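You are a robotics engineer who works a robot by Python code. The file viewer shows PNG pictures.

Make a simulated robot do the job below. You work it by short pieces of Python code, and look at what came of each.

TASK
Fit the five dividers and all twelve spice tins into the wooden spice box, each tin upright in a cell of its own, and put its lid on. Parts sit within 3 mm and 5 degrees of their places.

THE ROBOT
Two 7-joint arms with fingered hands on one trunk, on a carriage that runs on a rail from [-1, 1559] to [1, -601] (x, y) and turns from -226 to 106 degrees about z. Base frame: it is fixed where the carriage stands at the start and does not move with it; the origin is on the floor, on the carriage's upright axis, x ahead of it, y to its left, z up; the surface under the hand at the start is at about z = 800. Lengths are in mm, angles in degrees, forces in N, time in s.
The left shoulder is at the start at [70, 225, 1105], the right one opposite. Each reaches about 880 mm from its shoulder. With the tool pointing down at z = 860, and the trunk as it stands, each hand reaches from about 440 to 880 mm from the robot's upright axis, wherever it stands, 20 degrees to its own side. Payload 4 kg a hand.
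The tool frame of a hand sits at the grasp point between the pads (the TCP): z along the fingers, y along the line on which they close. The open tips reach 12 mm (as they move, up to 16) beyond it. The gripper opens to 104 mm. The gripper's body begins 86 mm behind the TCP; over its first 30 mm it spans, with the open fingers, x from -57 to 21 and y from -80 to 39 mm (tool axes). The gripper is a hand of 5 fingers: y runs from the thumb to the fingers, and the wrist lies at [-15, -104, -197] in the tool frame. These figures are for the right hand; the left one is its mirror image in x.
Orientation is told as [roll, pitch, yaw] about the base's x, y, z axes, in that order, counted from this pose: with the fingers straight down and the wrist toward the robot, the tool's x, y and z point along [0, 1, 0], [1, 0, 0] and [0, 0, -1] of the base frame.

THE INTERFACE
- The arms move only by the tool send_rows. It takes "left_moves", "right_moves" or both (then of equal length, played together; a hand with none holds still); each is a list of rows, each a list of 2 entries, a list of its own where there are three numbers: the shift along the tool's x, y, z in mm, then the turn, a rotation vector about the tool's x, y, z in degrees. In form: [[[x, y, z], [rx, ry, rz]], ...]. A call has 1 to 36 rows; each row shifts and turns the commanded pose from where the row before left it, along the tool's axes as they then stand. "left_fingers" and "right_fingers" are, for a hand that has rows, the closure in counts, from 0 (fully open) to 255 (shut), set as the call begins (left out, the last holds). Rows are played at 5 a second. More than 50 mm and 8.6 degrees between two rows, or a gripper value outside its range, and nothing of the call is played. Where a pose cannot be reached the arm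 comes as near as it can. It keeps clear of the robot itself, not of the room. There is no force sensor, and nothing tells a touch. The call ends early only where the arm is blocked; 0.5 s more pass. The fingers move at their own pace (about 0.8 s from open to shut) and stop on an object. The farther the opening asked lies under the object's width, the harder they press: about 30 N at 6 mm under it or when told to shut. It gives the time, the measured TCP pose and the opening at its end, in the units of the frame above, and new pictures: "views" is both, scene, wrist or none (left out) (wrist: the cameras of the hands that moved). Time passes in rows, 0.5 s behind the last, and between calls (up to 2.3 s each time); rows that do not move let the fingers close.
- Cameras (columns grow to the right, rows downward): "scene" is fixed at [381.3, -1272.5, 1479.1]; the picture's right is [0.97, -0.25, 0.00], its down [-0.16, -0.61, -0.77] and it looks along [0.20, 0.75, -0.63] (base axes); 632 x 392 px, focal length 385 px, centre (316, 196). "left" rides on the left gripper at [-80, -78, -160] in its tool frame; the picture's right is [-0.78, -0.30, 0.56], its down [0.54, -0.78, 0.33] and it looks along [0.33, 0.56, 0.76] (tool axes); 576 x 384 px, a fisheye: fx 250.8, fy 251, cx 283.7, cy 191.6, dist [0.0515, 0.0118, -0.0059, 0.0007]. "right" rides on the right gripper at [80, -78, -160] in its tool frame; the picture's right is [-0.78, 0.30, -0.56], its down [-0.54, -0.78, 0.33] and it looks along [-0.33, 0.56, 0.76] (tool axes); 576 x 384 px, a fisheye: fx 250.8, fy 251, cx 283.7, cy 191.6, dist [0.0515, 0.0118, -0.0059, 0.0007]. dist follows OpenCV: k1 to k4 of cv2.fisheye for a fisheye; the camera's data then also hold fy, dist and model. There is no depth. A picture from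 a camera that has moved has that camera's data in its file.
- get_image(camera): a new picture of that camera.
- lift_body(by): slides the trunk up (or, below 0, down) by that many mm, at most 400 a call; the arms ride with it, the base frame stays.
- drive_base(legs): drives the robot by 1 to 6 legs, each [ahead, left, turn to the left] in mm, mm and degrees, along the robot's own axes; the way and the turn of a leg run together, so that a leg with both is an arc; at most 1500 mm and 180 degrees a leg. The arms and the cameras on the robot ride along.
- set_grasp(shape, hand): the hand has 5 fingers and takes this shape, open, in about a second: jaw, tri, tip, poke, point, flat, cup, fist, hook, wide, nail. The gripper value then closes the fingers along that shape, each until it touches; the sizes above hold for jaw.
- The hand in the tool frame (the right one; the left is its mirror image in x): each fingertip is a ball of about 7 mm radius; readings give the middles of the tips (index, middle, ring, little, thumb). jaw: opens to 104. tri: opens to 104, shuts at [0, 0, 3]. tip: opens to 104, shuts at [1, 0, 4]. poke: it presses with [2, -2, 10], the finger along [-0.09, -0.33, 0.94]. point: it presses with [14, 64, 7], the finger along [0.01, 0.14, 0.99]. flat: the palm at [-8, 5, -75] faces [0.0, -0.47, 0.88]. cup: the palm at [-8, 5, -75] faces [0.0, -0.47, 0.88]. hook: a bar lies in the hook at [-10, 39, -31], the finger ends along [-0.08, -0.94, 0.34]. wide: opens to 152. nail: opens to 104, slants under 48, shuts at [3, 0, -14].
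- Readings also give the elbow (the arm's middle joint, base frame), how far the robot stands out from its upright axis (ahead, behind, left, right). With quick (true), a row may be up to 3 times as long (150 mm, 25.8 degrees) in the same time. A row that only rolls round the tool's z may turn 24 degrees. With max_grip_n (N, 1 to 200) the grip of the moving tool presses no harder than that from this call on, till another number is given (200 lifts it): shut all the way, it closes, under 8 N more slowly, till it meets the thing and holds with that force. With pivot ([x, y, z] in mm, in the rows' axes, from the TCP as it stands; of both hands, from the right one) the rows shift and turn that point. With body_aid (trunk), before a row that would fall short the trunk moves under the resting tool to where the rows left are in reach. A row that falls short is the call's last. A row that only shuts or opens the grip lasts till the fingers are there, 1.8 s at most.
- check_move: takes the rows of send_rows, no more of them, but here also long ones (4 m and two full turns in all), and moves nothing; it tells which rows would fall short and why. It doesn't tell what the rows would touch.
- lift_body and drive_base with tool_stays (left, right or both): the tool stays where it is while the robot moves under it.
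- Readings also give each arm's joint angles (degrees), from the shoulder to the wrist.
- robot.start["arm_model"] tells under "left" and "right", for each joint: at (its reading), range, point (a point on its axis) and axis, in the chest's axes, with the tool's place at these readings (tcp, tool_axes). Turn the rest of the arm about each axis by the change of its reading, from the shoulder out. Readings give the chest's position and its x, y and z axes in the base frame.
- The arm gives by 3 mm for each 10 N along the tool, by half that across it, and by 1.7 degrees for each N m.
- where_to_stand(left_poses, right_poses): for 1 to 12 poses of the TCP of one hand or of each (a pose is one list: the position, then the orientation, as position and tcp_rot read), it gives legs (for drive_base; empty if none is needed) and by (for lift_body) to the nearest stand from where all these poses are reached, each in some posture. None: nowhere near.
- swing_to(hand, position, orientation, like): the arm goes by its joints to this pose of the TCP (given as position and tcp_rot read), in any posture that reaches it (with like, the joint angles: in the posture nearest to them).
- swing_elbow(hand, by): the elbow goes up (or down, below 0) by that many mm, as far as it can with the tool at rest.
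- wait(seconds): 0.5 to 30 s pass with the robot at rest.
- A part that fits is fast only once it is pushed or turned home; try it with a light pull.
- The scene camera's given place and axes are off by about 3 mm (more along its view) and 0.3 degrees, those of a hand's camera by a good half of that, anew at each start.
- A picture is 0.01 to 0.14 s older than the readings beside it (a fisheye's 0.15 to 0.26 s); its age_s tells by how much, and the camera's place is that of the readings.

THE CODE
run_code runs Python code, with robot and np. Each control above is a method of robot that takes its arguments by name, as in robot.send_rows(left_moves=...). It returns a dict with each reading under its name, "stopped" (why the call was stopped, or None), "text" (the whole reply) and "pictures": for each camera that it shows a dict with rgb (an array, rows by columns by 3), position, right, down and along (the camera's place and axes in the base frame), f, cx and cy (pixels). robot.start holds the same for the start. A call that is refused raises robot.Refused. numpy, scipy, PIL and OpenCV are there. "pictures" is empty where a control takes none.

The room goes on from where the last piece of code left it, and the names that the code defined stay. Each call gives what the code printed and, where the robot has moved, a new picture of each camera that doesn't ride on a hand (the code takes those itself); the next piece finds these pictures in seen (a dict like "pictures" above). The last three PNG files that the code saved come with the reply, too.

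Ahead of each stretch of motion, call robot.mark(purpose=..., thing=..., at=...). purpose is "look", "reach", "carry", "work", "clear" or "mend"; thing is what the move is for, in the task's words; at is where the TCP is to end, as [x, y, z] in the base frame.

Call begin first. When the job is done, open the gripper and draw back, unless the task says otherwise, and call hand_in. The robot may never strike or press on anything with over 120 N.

Request:
begin()

```text
The code runs in /workdir/runs/start0.
t: 0.0
left_position: [625.0, -26.6, 1070.5]
left_tcp_rot: [0.1, -0.1, 0.0]
left_opening: 103.4
left_shape: jaw
left_fingertips: [[-5.8, 58.4, 4.3], [11.4, 59.3, 3.8], [28.6, 60.1, -0.2], [43.2, 57.6, -19.4], [-0.5, -59.2, 1.7]]
left_joint angles: [77.5, -3.8, -39.1, 79.4, 23.6, -112.8, 43.1]
left_elbow: [401.1, 189.1, 1047.6]
right_position: [370.5, -503.0, 1142.7]
right_tcp_rot: [0.0, 0.0, -0.1]
right_opening: 103.5
right_shape: jaw
right_fingertips: [[6.4, 58.6, 3.7], [-11.8, 57.9, 3.9], [-28.7, 58.9, 0.3], [-43.0, 56.4, -18.8], [0.0, -58.8, 2.1]]
right_joint angles: [48.0, 118.2, -22.8, 107.3, 114.3, -73.1, 5.3]
right_elbow: [-31.9, -526.0, 1221.9]
trunk travel left (down, up): [-600.0, 340.0]
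robot x, y, heading: [-0.3, -3.4, -0.1]
stands out: [700.0, 228.0, 1779.0, 821.0]
chest position: [0.3, 0.2, 1105.5]
chest axes: [[1.0, 0.0, 0.0], [0.0, 1.0, 0.0], [0.0, 0.0, 1.0]]
at 0 s; pictures: scene
```

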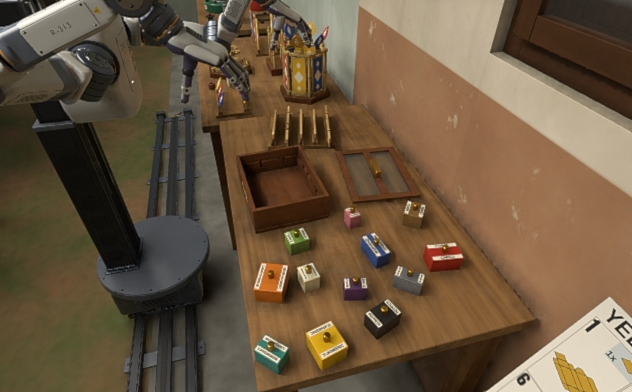

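```python
from PIL import Image
import cv2, json
print(robot.start.keys())
print(robot.start['text'])
print(robot.start['arm_model'])
def save(im,name,scale=1):
    a=im
    if scale!=1: a=cv2.resize(im,None,fx=scale,fy=scale,interpolation=cv2.INTER_CUBIC)
    Image.fromarray(a).save(name)
P0={}
for c in ['scene','left','right']:
    r=robot.get_image(camera=c)
    P0[c]=r['pictures'][c]
    print({k:v for k,v in P0[c].items() if k!='rgb'})
save(P0['scene']['rgb'],'s.png',3)
save(P0['left']['rgb'],'l.png',2)
save(P0['right']['rgb'],'r.png',2)
```

```text
dict_keys(['stopped', 'text', 't', 'left_position', 'left_tcp_rot', 'left_opening', 'left_shape', 'left_fingertips', 'left_joint angles', 'left_elbow', 'right_position', 'right_tcp_rot', 'right_opening', 'right_shape', 'right_fingertips', 'right_joint angles', 'right_elbow', 'trunk travel left (down, up)', 'robot x, y, heading', 'stands out', 'chest position', 'chest axes', 'pictures', 'arm_model'])
t: 0.0
left_position: [625.0, -26.6, 1070.5]
left_tcp_rot: [0.1, -0.1, 0.0]
left_opening: 103.4
left_shape: jaw
left_fingertips: [[-5.8, 58.4, 4.3], [11.4, 59.3, 3.8], [28.6, 60.1, -0.2], [43.2, 57.6, -19.4], [-0.5, -59.2, 1.7]]
left_joint angles: [77.5, -3.8, -39.1, 79.4, 23.6, -112.8, 43.1]
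left_elbow: [401.1, 189.1, 1047.6]
right_position: [370.5, -503.0, 1142.7]
right_tcp_rot: [0.0, 0.0, -0.1]
right_opening: 103.5
right_shape: jaw
right_fingertips: [[6.4, 58.6, 3.7], [-11.8, 57.9, 3.9], [-28.7, 58.9, 0.3], [-43.0, 56.4, -18.8], [0.0, -58.8, 2.1]]
right_joint angles: [48.0, 118.2, -22.8, 107.3, 114.3, -73.1, 5.3]
right_elbow: [-31.9, -526.0, 1221.9]
trunk travel left (down, up): [-600.0, 340.0]
robot x, y, heading: [-0.3, -3.4, -0.1]
stands out: [700.0, 228.0, 1779.0, 821.0]
chest position: [0.3, 0.2, 1105.5]
chest axes: [[1.0, 0.0, 0.0], [0.0, 1.0, 0.0], [0.0, 0.0, 1.0]]
{'left': {'at': [77.49, -3.8, -39.05, 79.4, 23.63, -112.78, 43.09], 'range': [[-66.0, 170.0], [-23.0, 147.0], [-147.0, 147.0], [2.0, 144.0], [-164.0, 164.0], [-115.0, 115.0], [-172.0, 172.0]], 'point': [[70.0, 155.0, 0.0], [70.0, 225.0, 0.0], [169.3, 218.2, -22.0], [403.7, 189.9, -58.1], [453.6, 126.4, 7.9], [519.8, -10.8, 163.4], [553.0, -10.7, 119.4]], 'axis': [[0.0, -1.0, 0.0], [0.2166, 0.0, 0.9763], [-0.9741, 0.0663, 0.2161], [-0.1868, -0.7748, -0.6039], [-0.3045, 0.6301, -0.7143], [-0.5455, -0.7301, -0.4115], [-0.602, -0.0003, 0.7985]], 'slides': [False, False, False, False, False, False, False], 'tcp': [624.3, -25.7, -33.9], 'tool_axes': [[0.0001, 1.0, 0.0004], [1.0, -0.0001, 0.0002], [0.0002, 0.0004, -1.0]]}, 'right': {'at': [48.0, 118.19, -22.79, 107.32, 114.33, -73.12, 5.29], 'range': [[-66.0, 170.0], [-23.0, 147.0], [-147.0, 147.0], [2.0, 144.0], [-164.0, 164.0], [-115.0, 115.0], [-172.0, 172.0]], 'point': [[70.0, -155.0, 0.0], [70.0, -225.0, 0.0], [34.2, -314.9, 32.2], [-32.0, -528.3, 116.6], [62.3, -537.3, 160.4], [265.9, -518.2, 234.8], [299.0, -518.3, 190.9]], 'axis': [[0.0, -1.0, 0.0], [-0.6691, 0.0, -0.7432], [-0.3511, -0.8814, 0.3161], [-0.3447, 0.4356, 0.8316], [0.9356,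 0.0876, 0.3419], [0.0727, -0.9958, 0.0562], [0.6021, -0.0011, -0.7984]], 'slides': [False, False, False, False, False, False, False], 'tcp': [370.4, -503.4, 37.6], 'tool_axes': [[0.0009, 1.0, -0.0007], [1.0, -0.0009, 0.0004], [0.0004, -0.0007, -1.0]]}}
{'position': array([  381.3, -1272.5,  1479.1]), 'right': array([ 0.9676, -0.2524,  0.    ]), 'down': array([-0.1596, -0.6119, -0.7747]), 'along': array([ 0.1955,  0.7496, -0.6324]), 'f': 384.8, 'cx': 316.0, 'cy': 196.0, 'age_s': 0.029}
{'position': array([ 546.5, -105.1, 1230.5]), 'right': array([-0.2963, -0.7756, -0.5574]), 'down': array([-0.7768,  0.5353, -0.3318]), 'along': array([ 0.5557,  0.3348, -0.761 ]), 'f': 250.8, 'cx': 283.7, 'cy': 191.6, 'fy': 251.0, 'dist': array([ 0.0515,  0.0118, -0.0059,  0.0007]), 'model': 'fisheye', 'age_s': 0.222}
{'position': array([ 293.2, -422.7, 1302.5]), 'right': array([ 0.2953, -0.7761,  0.5573]), 'down': array([-0.7776, -0.5341, -0.3318]), 'along': array([ 0.5551, -0.3353, -0.7612]), 'f': 250.8, 'cx': 283.7, 'cy': 191.6, 'fy': 251.0, 'dist': array([ 0.0515,  0.0118, -0.0059,  0.0007]), 'model': 'fisheye', 'age_s': 0.183}
at 0 s; pictures: s.png, l.png, r.png
```

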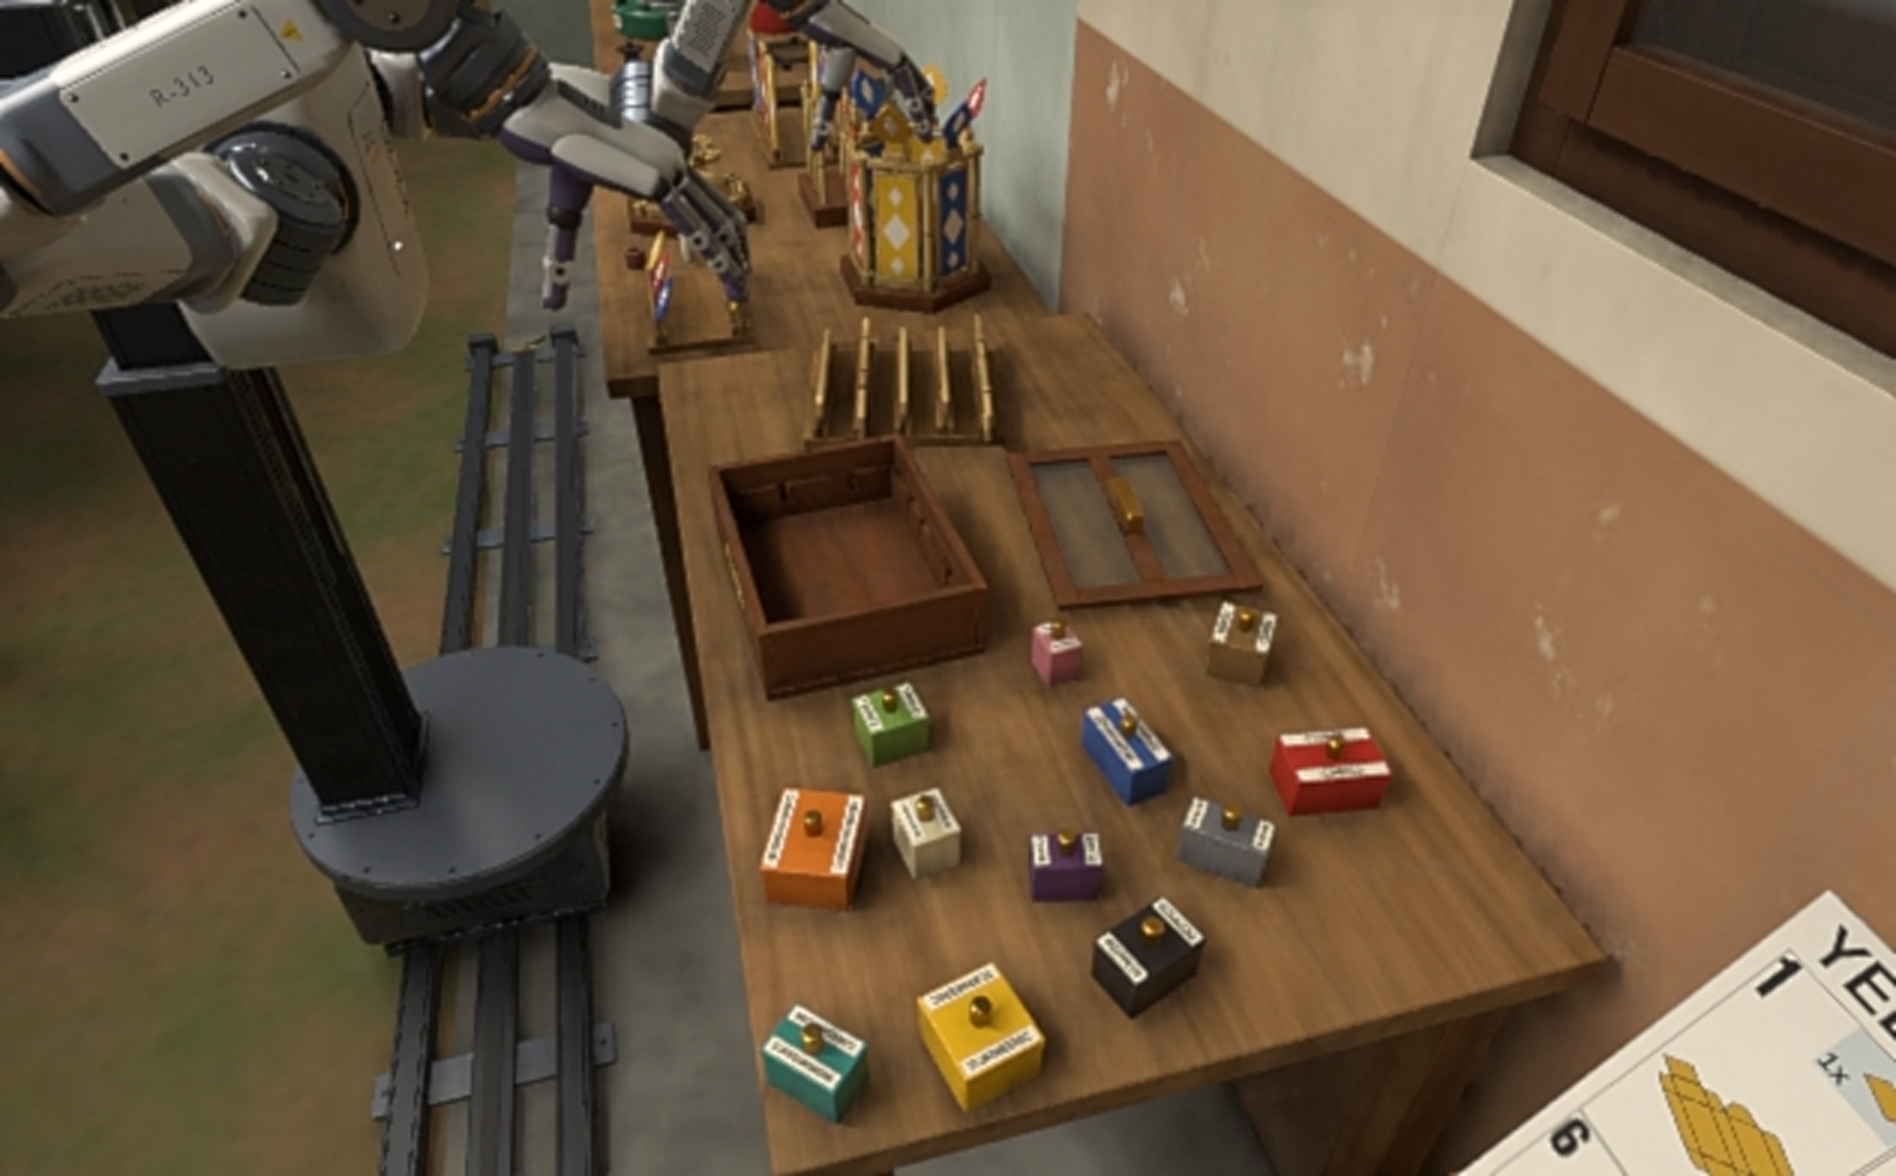

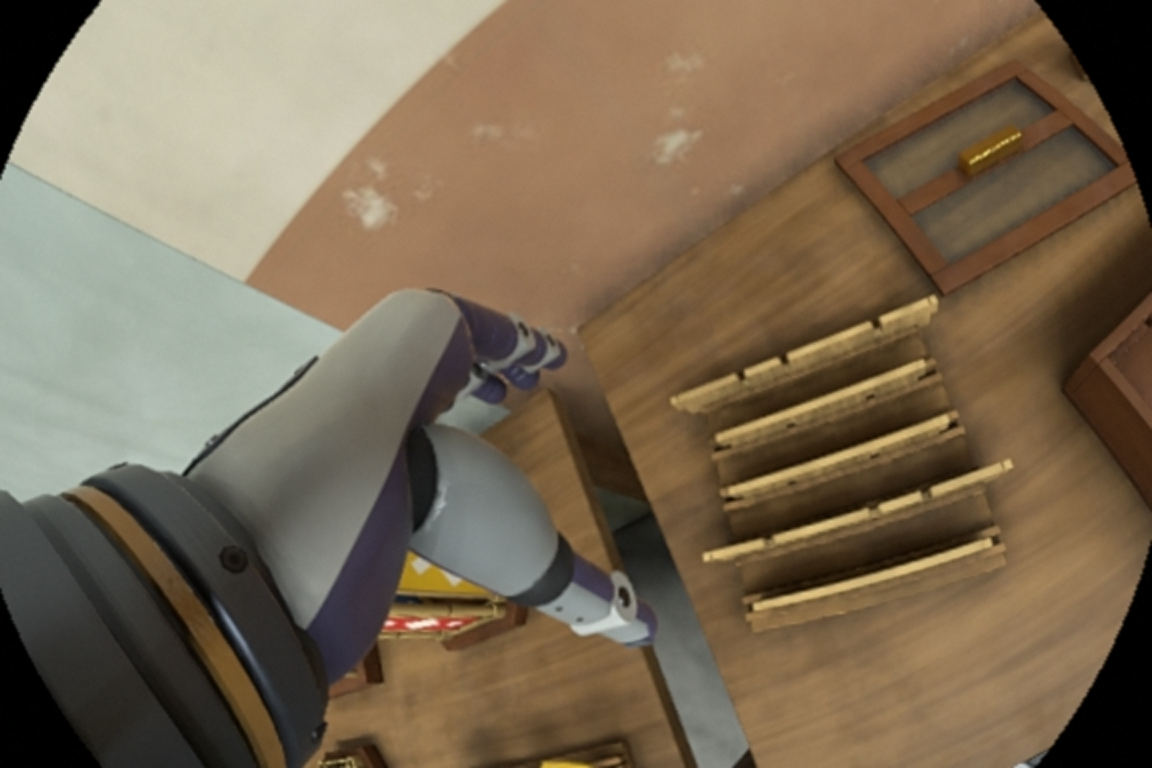

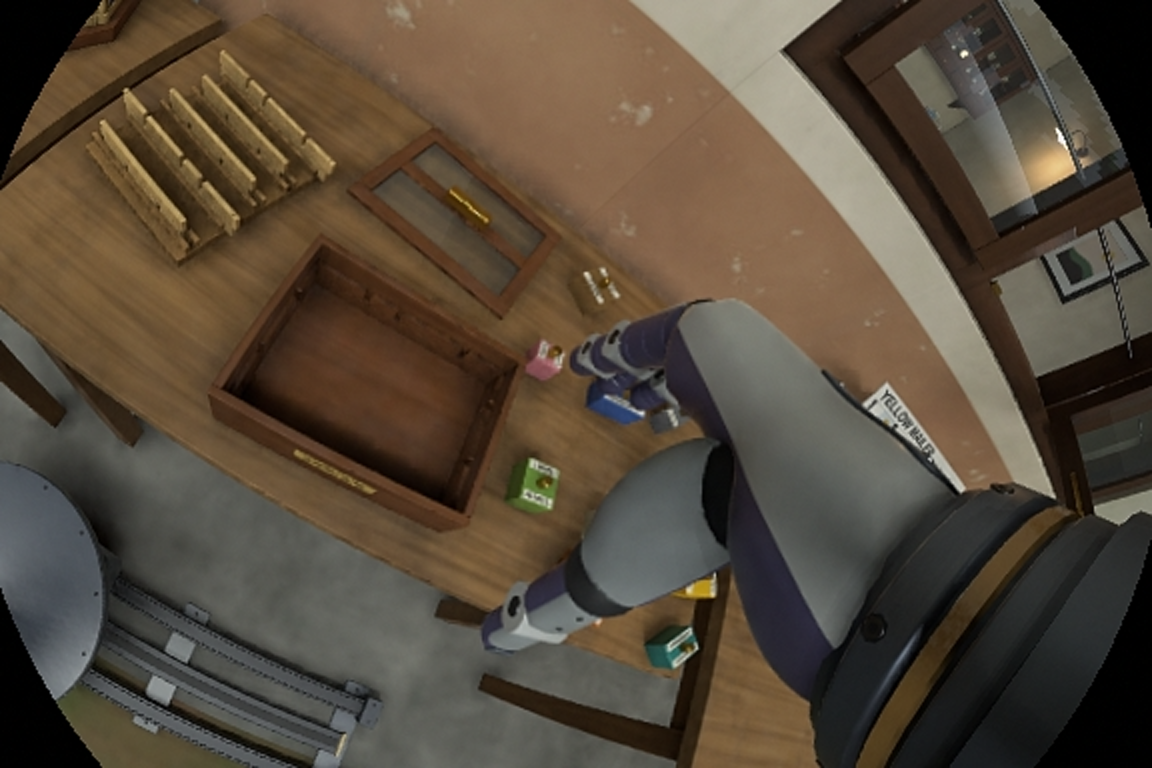

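```python
def cam_R(P): return np.stack([np.array(P['right']),np.array(P['down']),np.array(P['along'])],1)  # cam->base
def proj(P,X):
    X=np.asarray(X,float); sh=X.shape[:-1]; X=X.reshape(-1,3)
    c=(X-np.array(P['position']))@cam_R(P)
    if P.get('model')=='fisheye':
        r=np.hypot(c[:,0],c[:,1]); th=np.arctan2(r,c[:,2]); k=P['dist']
        td=th*(1+k[0]*th**2+k[1]*th**4+k[2]*th**6+k[3]*th**8)
        s=td/np.maximum(r,1e-9)
        uv=np.stack([P['f']*c[:,0]*s+P['cx'],P['fy']*c[:,1]*s+P['cy']],1)
    else:
        uv=np.stack([P['f']*c[:,0]/c[:,2]+P['cx'],P['f']*c[:,1]/c[:,2]+P['cy']],1)
    return uv.reshape(sh+(2,))
def ray(P,uv):
    u,v=uv
    if P.get('model')=='fisheye':
        x=(u-P['cx'])/P['f']; y=(v-P['cy'])/P['fy']; td=np.hypot(x,y); k=P['dist']; th=td
        for i in range(20):
            g=th*(1+k[0]*th**2+k[1]*th**4+k[2]*th**6+k[3]*th**8)-td
            d=1+3*k[0]*th**2+5*k[1]*th**4+7*k[2]*th**6+9*k[3]*th**8
            th-=g/d
        c=np.array([np.sin(th)*x/max(td,1e-9),np.sin(th)*y/max(td,1e-9),np.cos(th)])
    else:
        c=np.array([(u-P['cx'])/P['f'],(v-P['cy'])/P['f'],1.]); c/=np.linalg.norm(c)
    d=cam_R(P)@c
    return d/np.linalg.norm(d)
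def hit(P,uv,z):
    d=ray(P,uv); o=np.array(P['position']); return o+d*(z-o[2])/d[2]
def tri(obs):
    A=np.zeros((3,3));b=np.zeros(3)
    for P,uv in obs:
        d=ray(P,uv);M=np.eye(3)-np.outer(d,d);A+=M;b+=M@np.array(P['position'])
    X=np.linalg.solve(A,b)
    return X,[np.round(proj(P,X)-np.array(uv),2) for P,uv in obs]
def ortho(P,z,x0,x1,y0,y1,s=2,grid=50,interp=cv2.INTER_CUBIC):
    # picture: up = +x, left = +y
    xs=x1-(np.arange(int((x1-x0)*s))+.5)/s; ys=y1-(np.arange(int((y1-y0)*s))+.5)/s
    X,Y=np.meshgrid(xs,ys,indexing='ij')
    uv=proj(P,np.stack([X,Y,np.full_like(X,z)],-1)).astype(np.float32)
    im=cv2.remap(P['rgb'],uv[...,0],uv[...,1],interp)
    im=np.ascontiguousarray(im)
    if grid:
        for x in np.arange(np.ceil(x0/grid)*grid,x1,grid):
            r=int((x1-x)*s); cv2.line(im,(0,r),(10,r),(0,255,255),1); cv2.putText(im,str(int(x)),(12,r+4),0,.4,(0,255,255),1)
            for y in np.arange(np.ceil(y0/grid)*grid,y1,grid):
                c=int((y1-y)*s); cv2.drawMarker(im,(c,r),(0,255,255),cv2.MARKER_CROSS,5,1)
        for y in np.arange(np.ceil(y0/grid)*grid,y1,grid):
            c=int((y1-y)*s); cv2.line(im,(c,0),(c,10),(0,255,255),1); cv2.putText(im,str(int(y)),(c-15,22),0,.4,(0,255,255),1)
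    return im
def crop(P,u0,u1,v0,v1,s,gain=1,grid=10):
    im=P['rgb'][v0:v1,u0:u1].astype(np.float32)
    im=255*(np.clip(im/255,0,1)**(1/gain))
    im=np.ascontiguousarray(np.clip(cv2.resize(im,None,fx=s,fy=s,interpolation=cv2.INTER_CUBIC),0,255).astype(np.uint8))
    if grid:
        for u in range((u0//grid+1)*grid,u1,grid):
            c=int((u-u0+.5)*s); cv2.line(im,(c,0),(c,8),(0,255,255),1); cv2.putText(im,str(u),(c-12,20),0,.38,(0,255,255),1)
        for v in range((v0//grid+1)*grid,v1,grid):
            r=int((v-v0+.5)*s); cv2.line(im,(0,r),(8,r),(0,255,255),1); cv2.putText(im,str(v),(10,r+4),0,.38,(0,255,255),1)
    return im
save(ortho(P0['scene'],800,250,1000,-1100,100,1.3),'a.png')
save(ortho(P0['right'],800,250,1000,-1100,100,1.3),'b.png')
save(ortho(P0['left'],800,250,1000,-1100,100,1.3),'c.png')
```

```text
at 0 s; pictures: a.png, b.png, c.png
```

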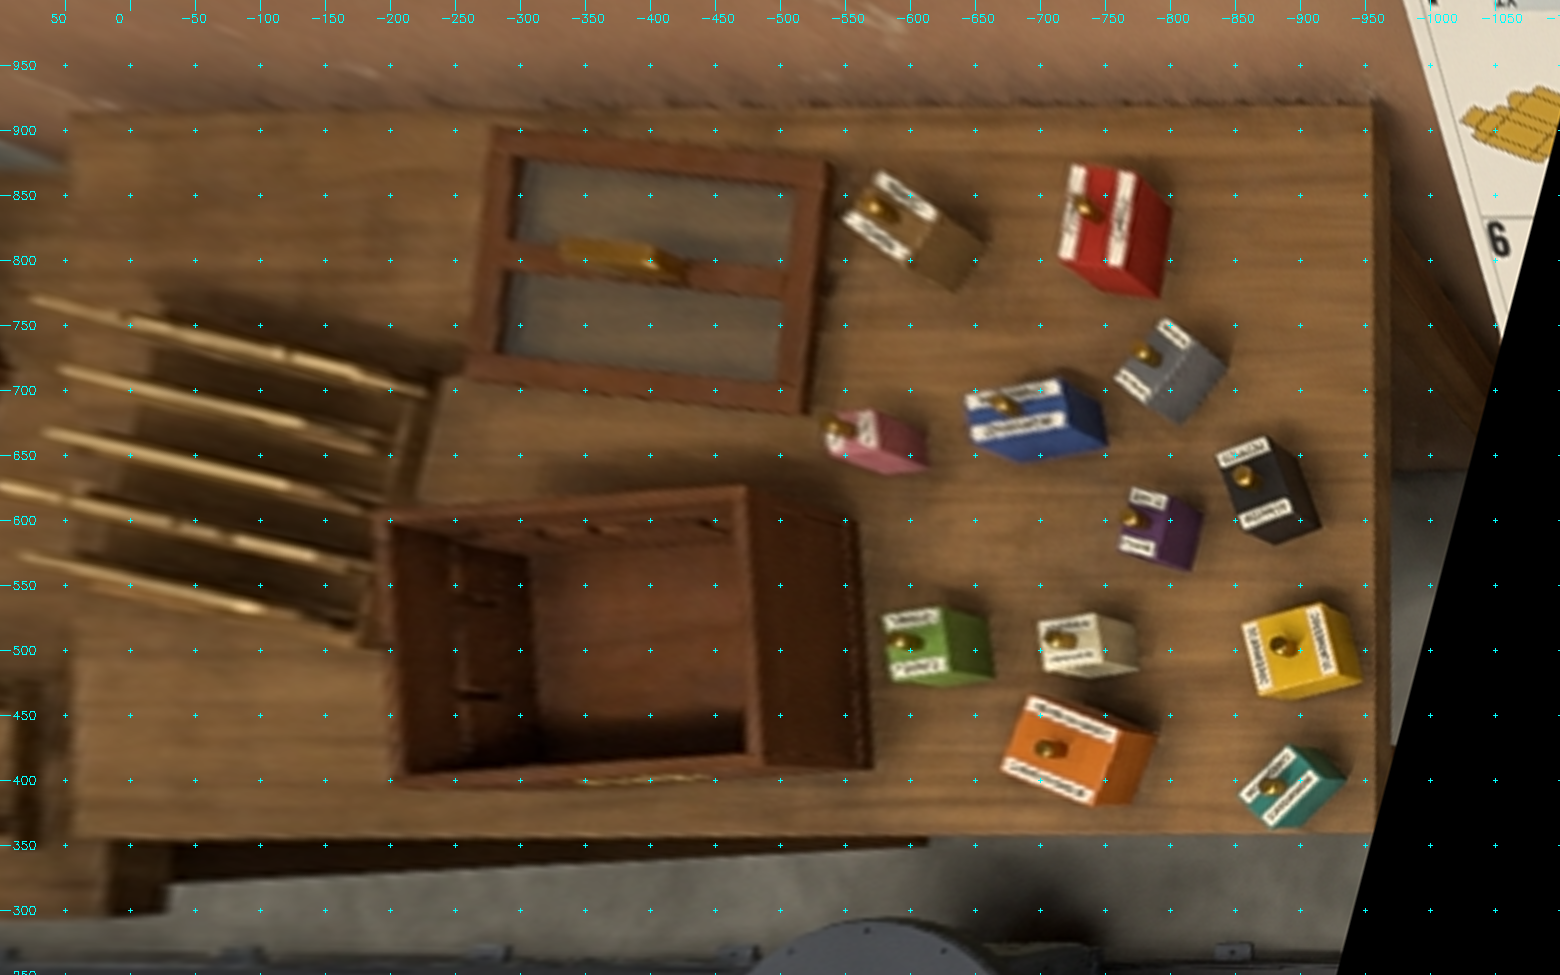

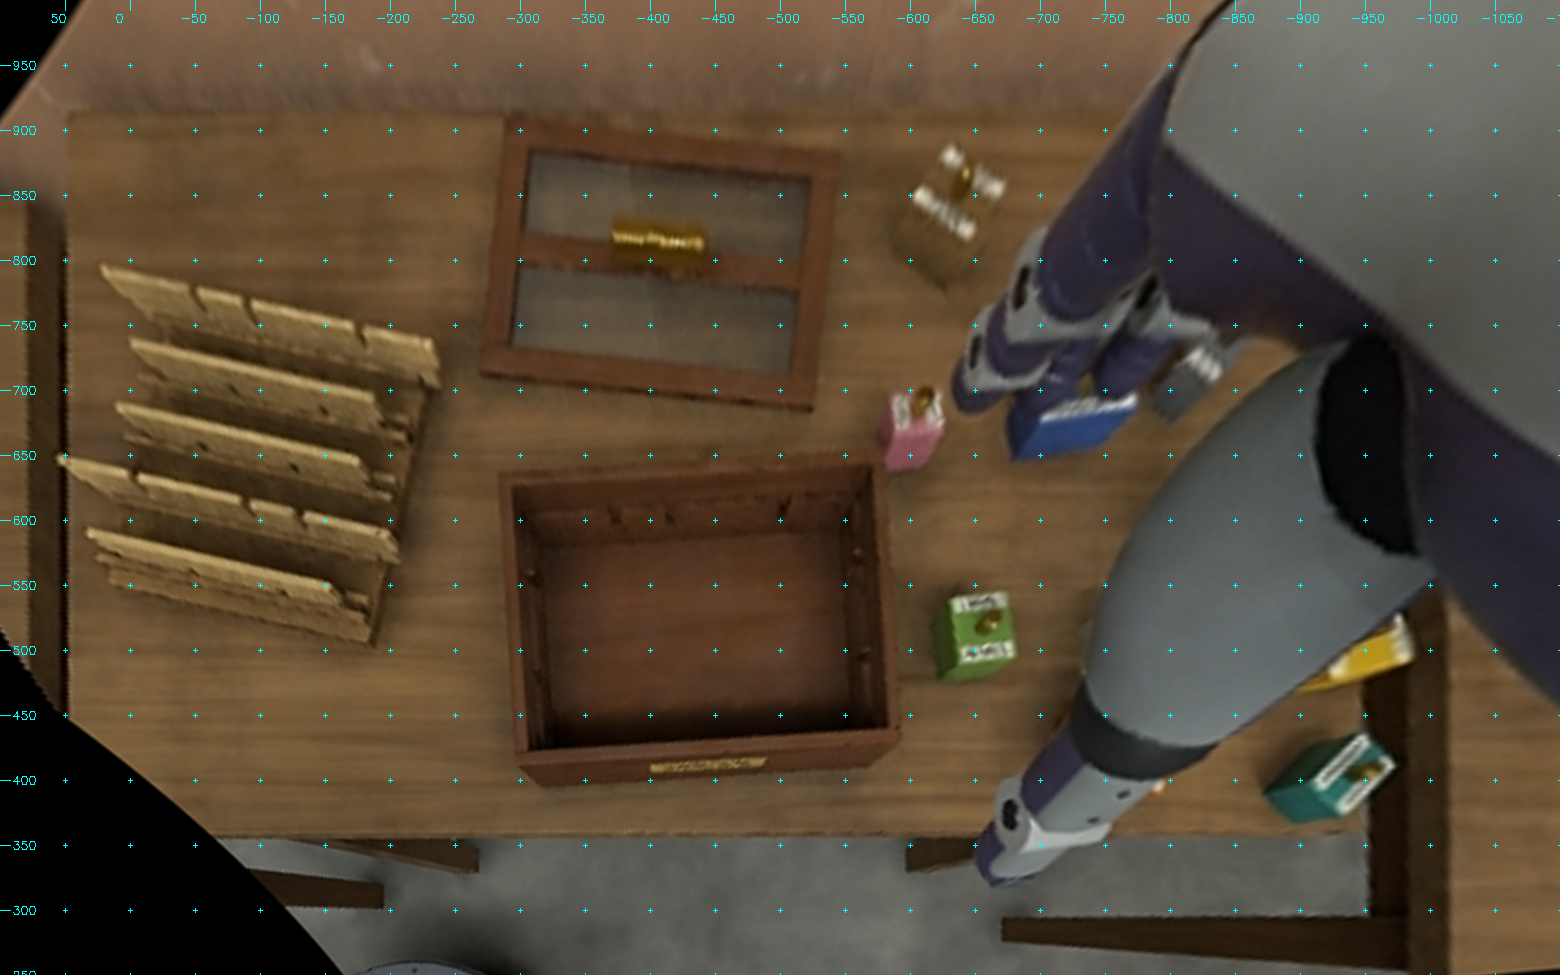

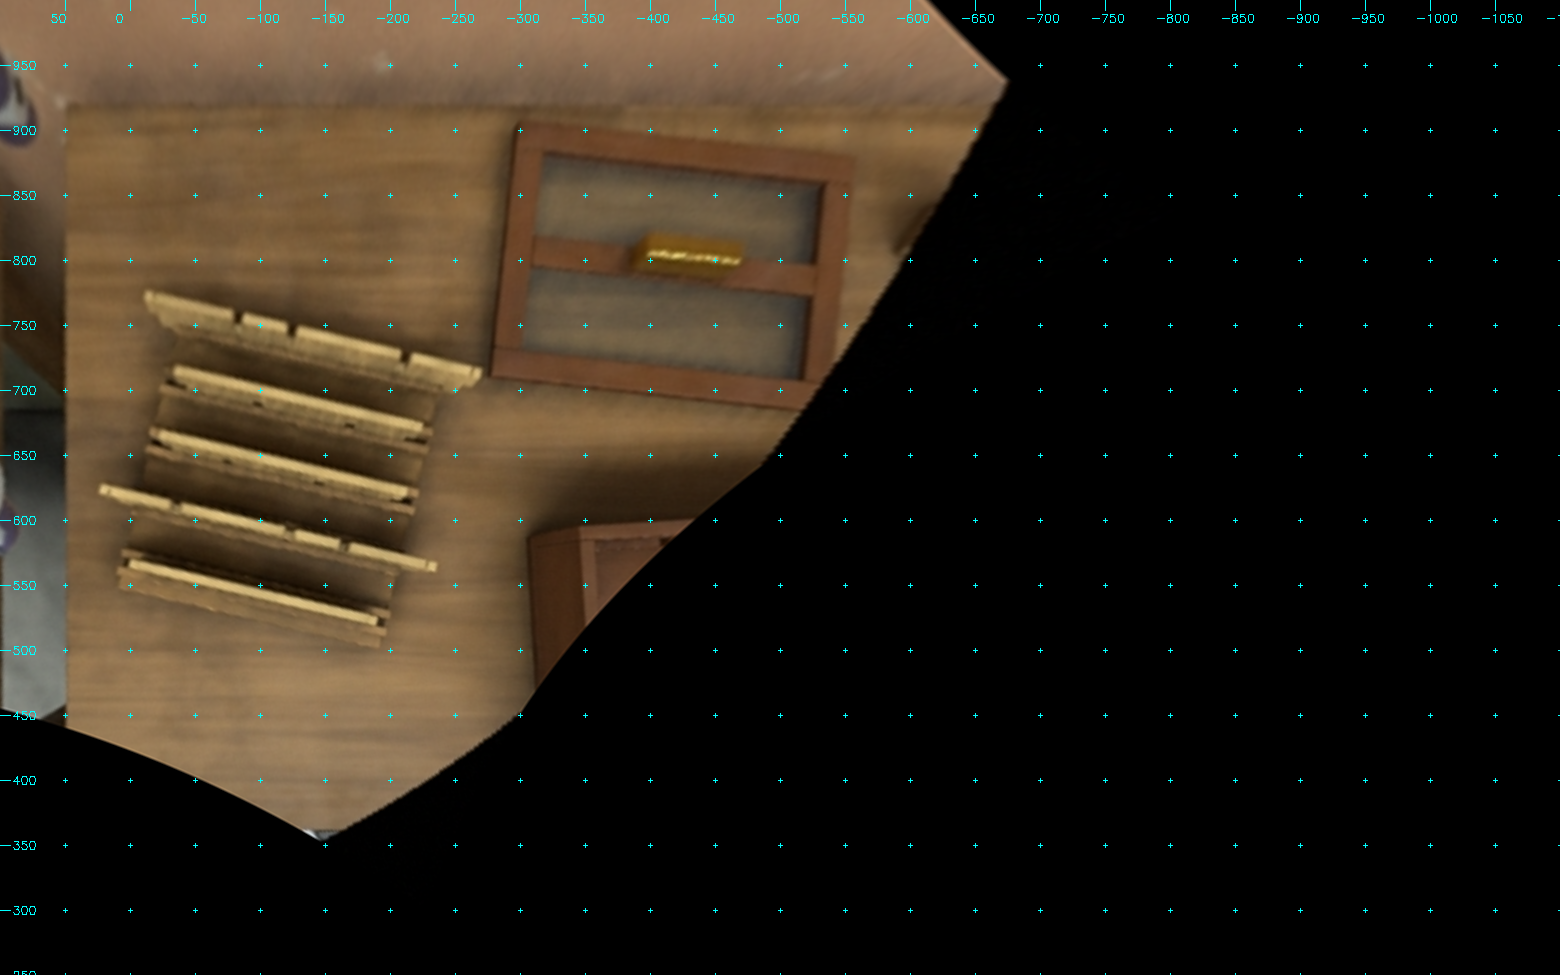

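```python
def shot(c,n=4):
    ps=[robot.get_image(camera=c)['pictures'][c] for i in range(n)]
    P=dict(ps[-1]); A=np.stack([p['rgb'].astype(np.float32) for p in ps])
    P['sd']=float(A.std(0).mean())
    P['rgb']=np.clip(A.mean(0)+.5,0,255).astype(np.uint8)
    return P
for c in ['scene','left','right']:
    P0[c]=shot(c,6); print(P0[c]['sd'])
save(crop(P0['right'],95,275,105,275,8,1.7),'a.png')
save(crop(P0['right'],30,180,15,140,10,1.3),'b.png')
save(crop(P0['left'],325,515,135,325,7,1.3),'c.png')
```

```text
0.6731024384498596
2.201843738555908
3.2569632530212402
at 0 s; pictures: a.png, b.png, c.png
```

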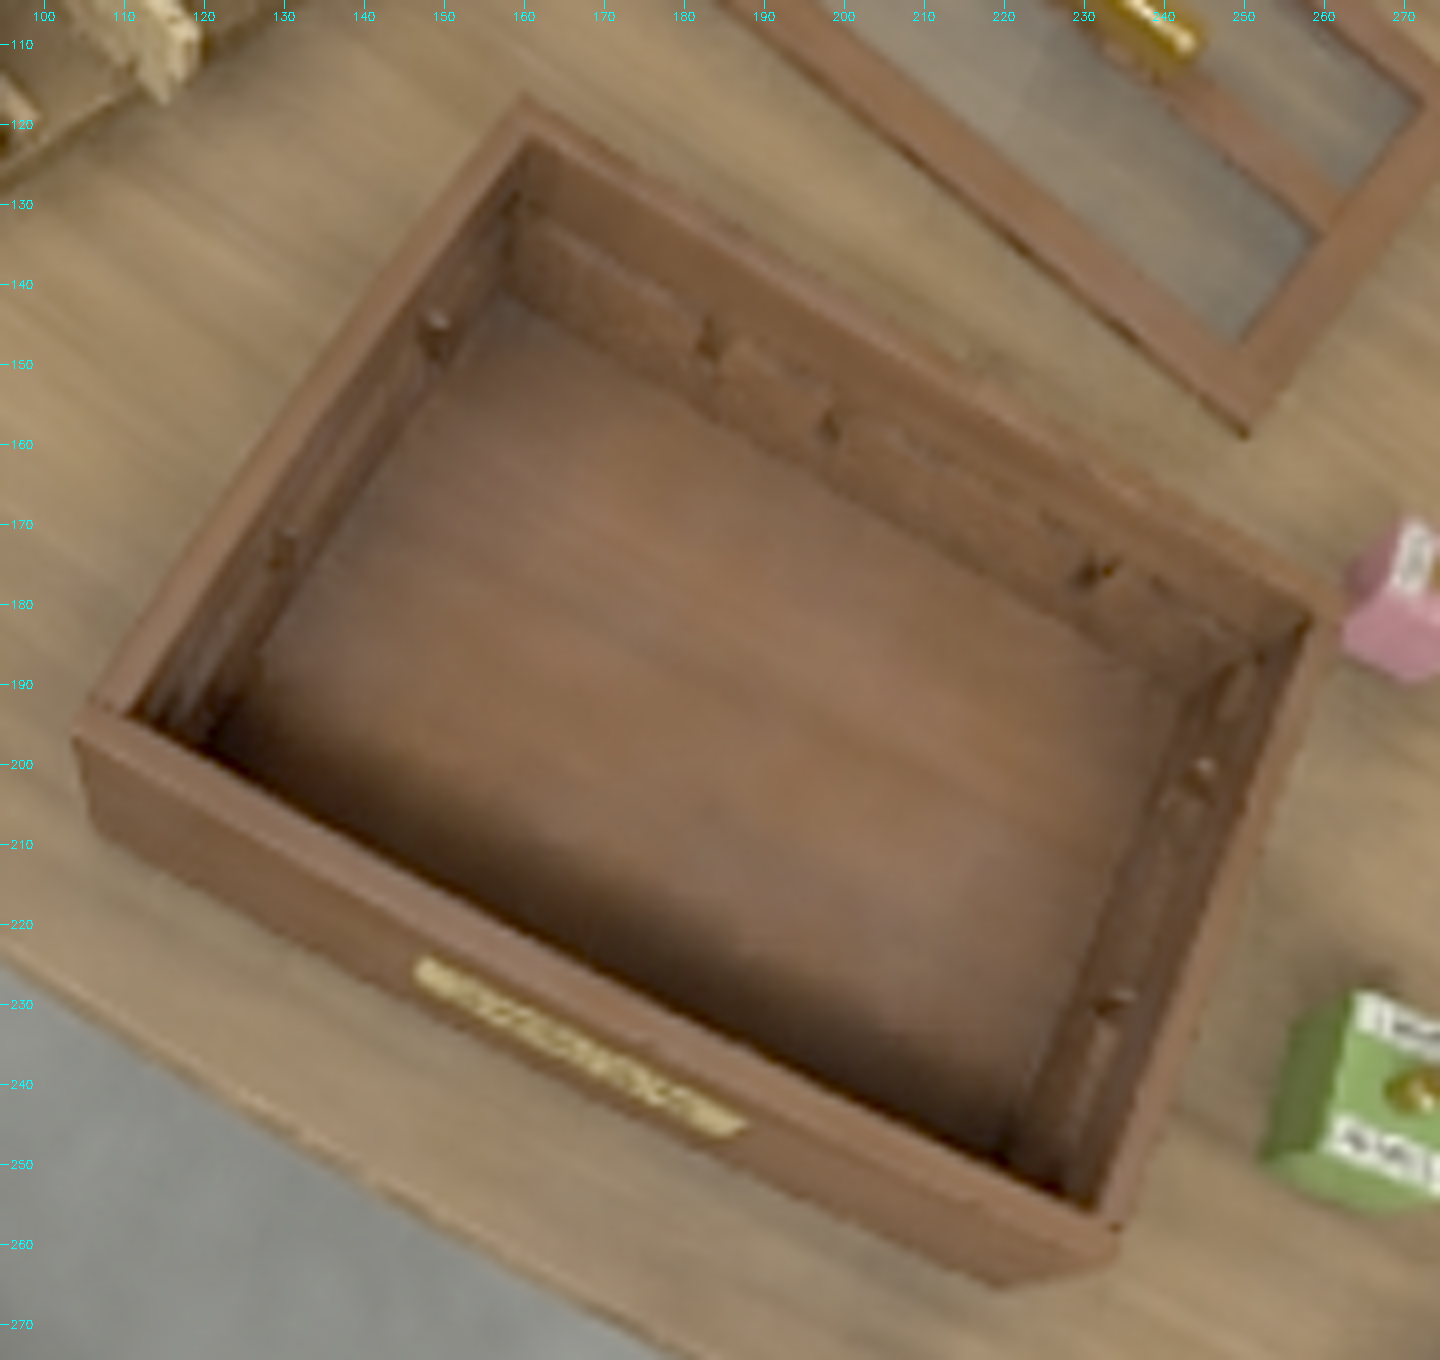

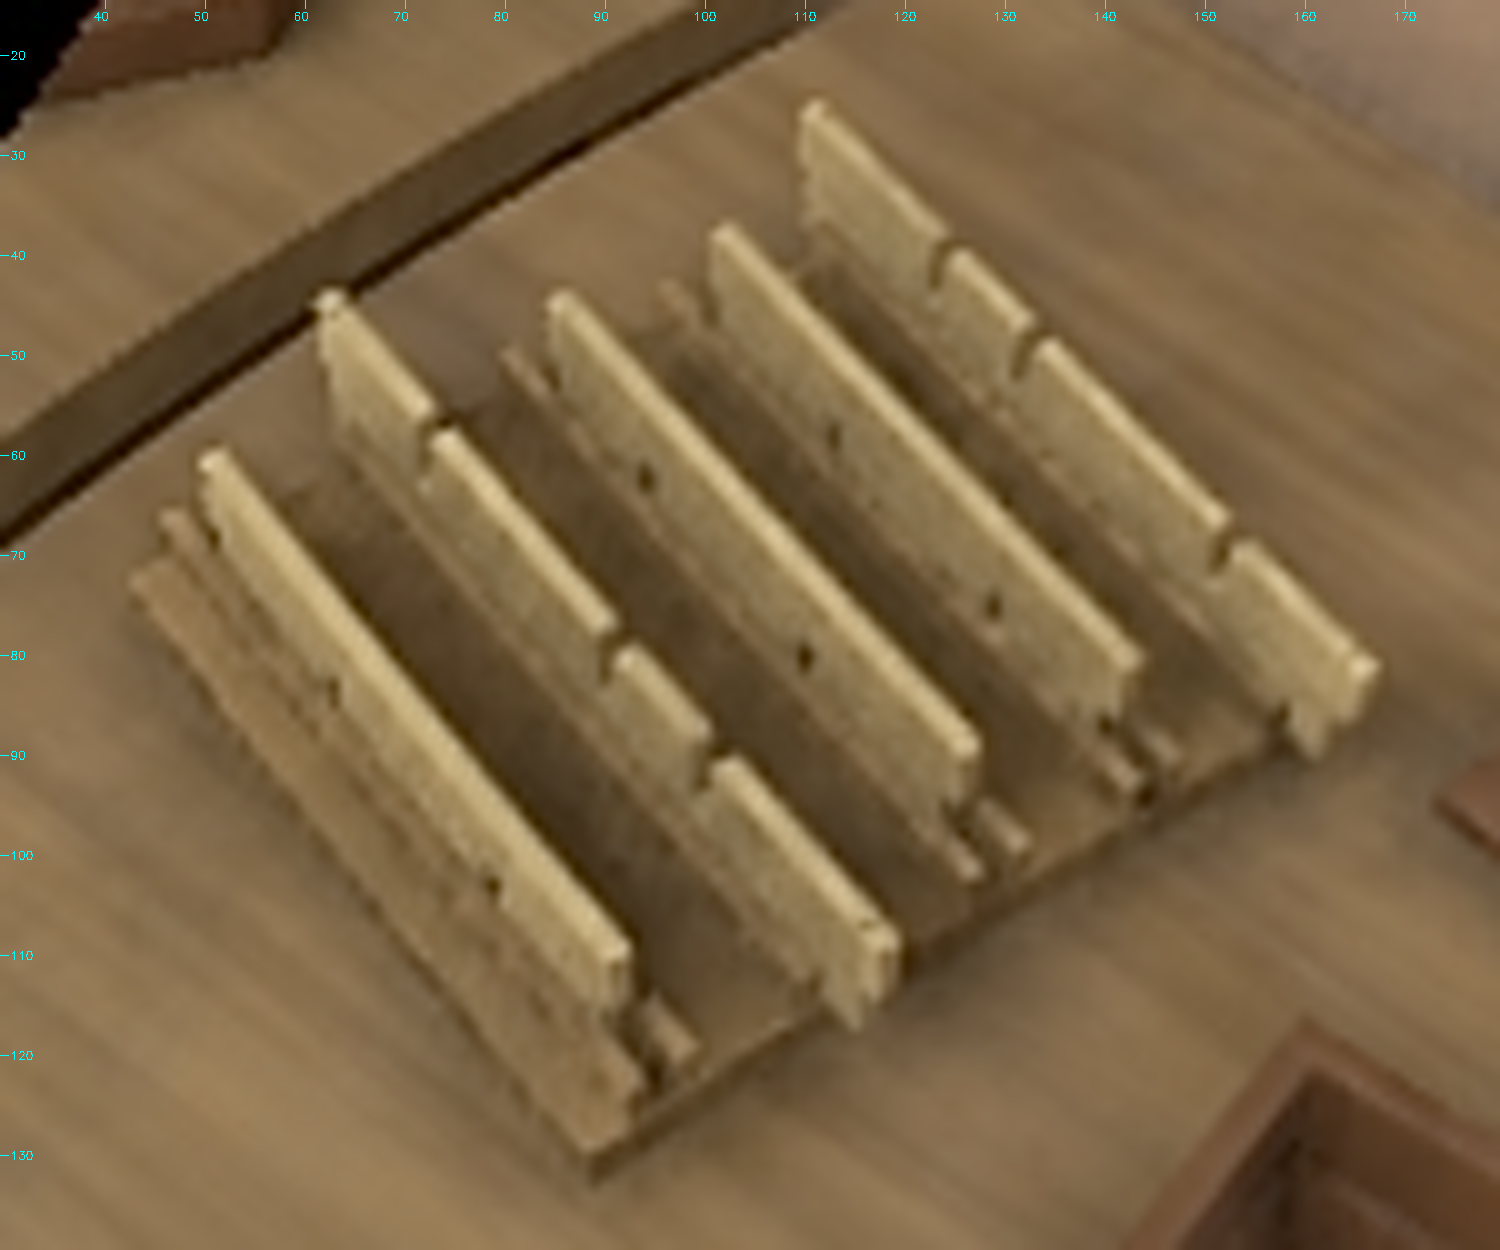

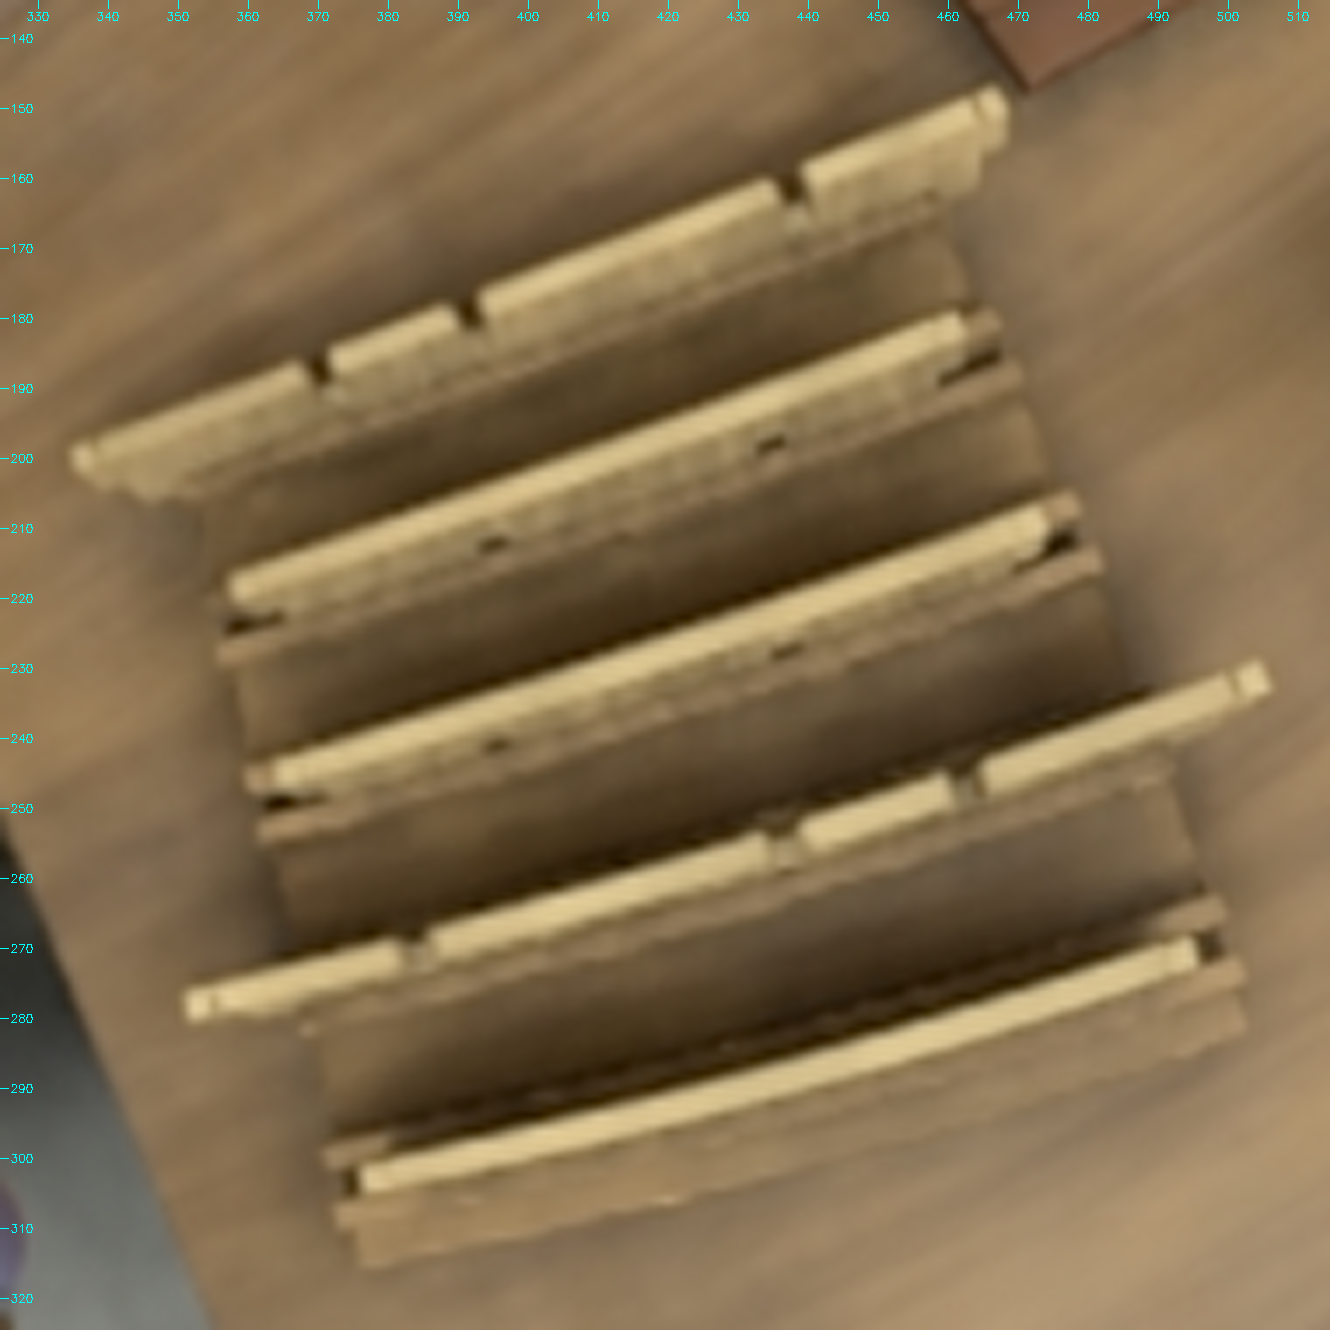

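```python
save(crop(P0['scene'],228,338,138,240,13,1.8),'a.png')
save(crop(P0['scene'],245,385,222,380,9,1.2),'b.png')
save(crop(P0['scene'],335,475,190,345,9,1.2),'c.png')
```

```text
at 0 s; pictures: a.png, b.png, c.png
```

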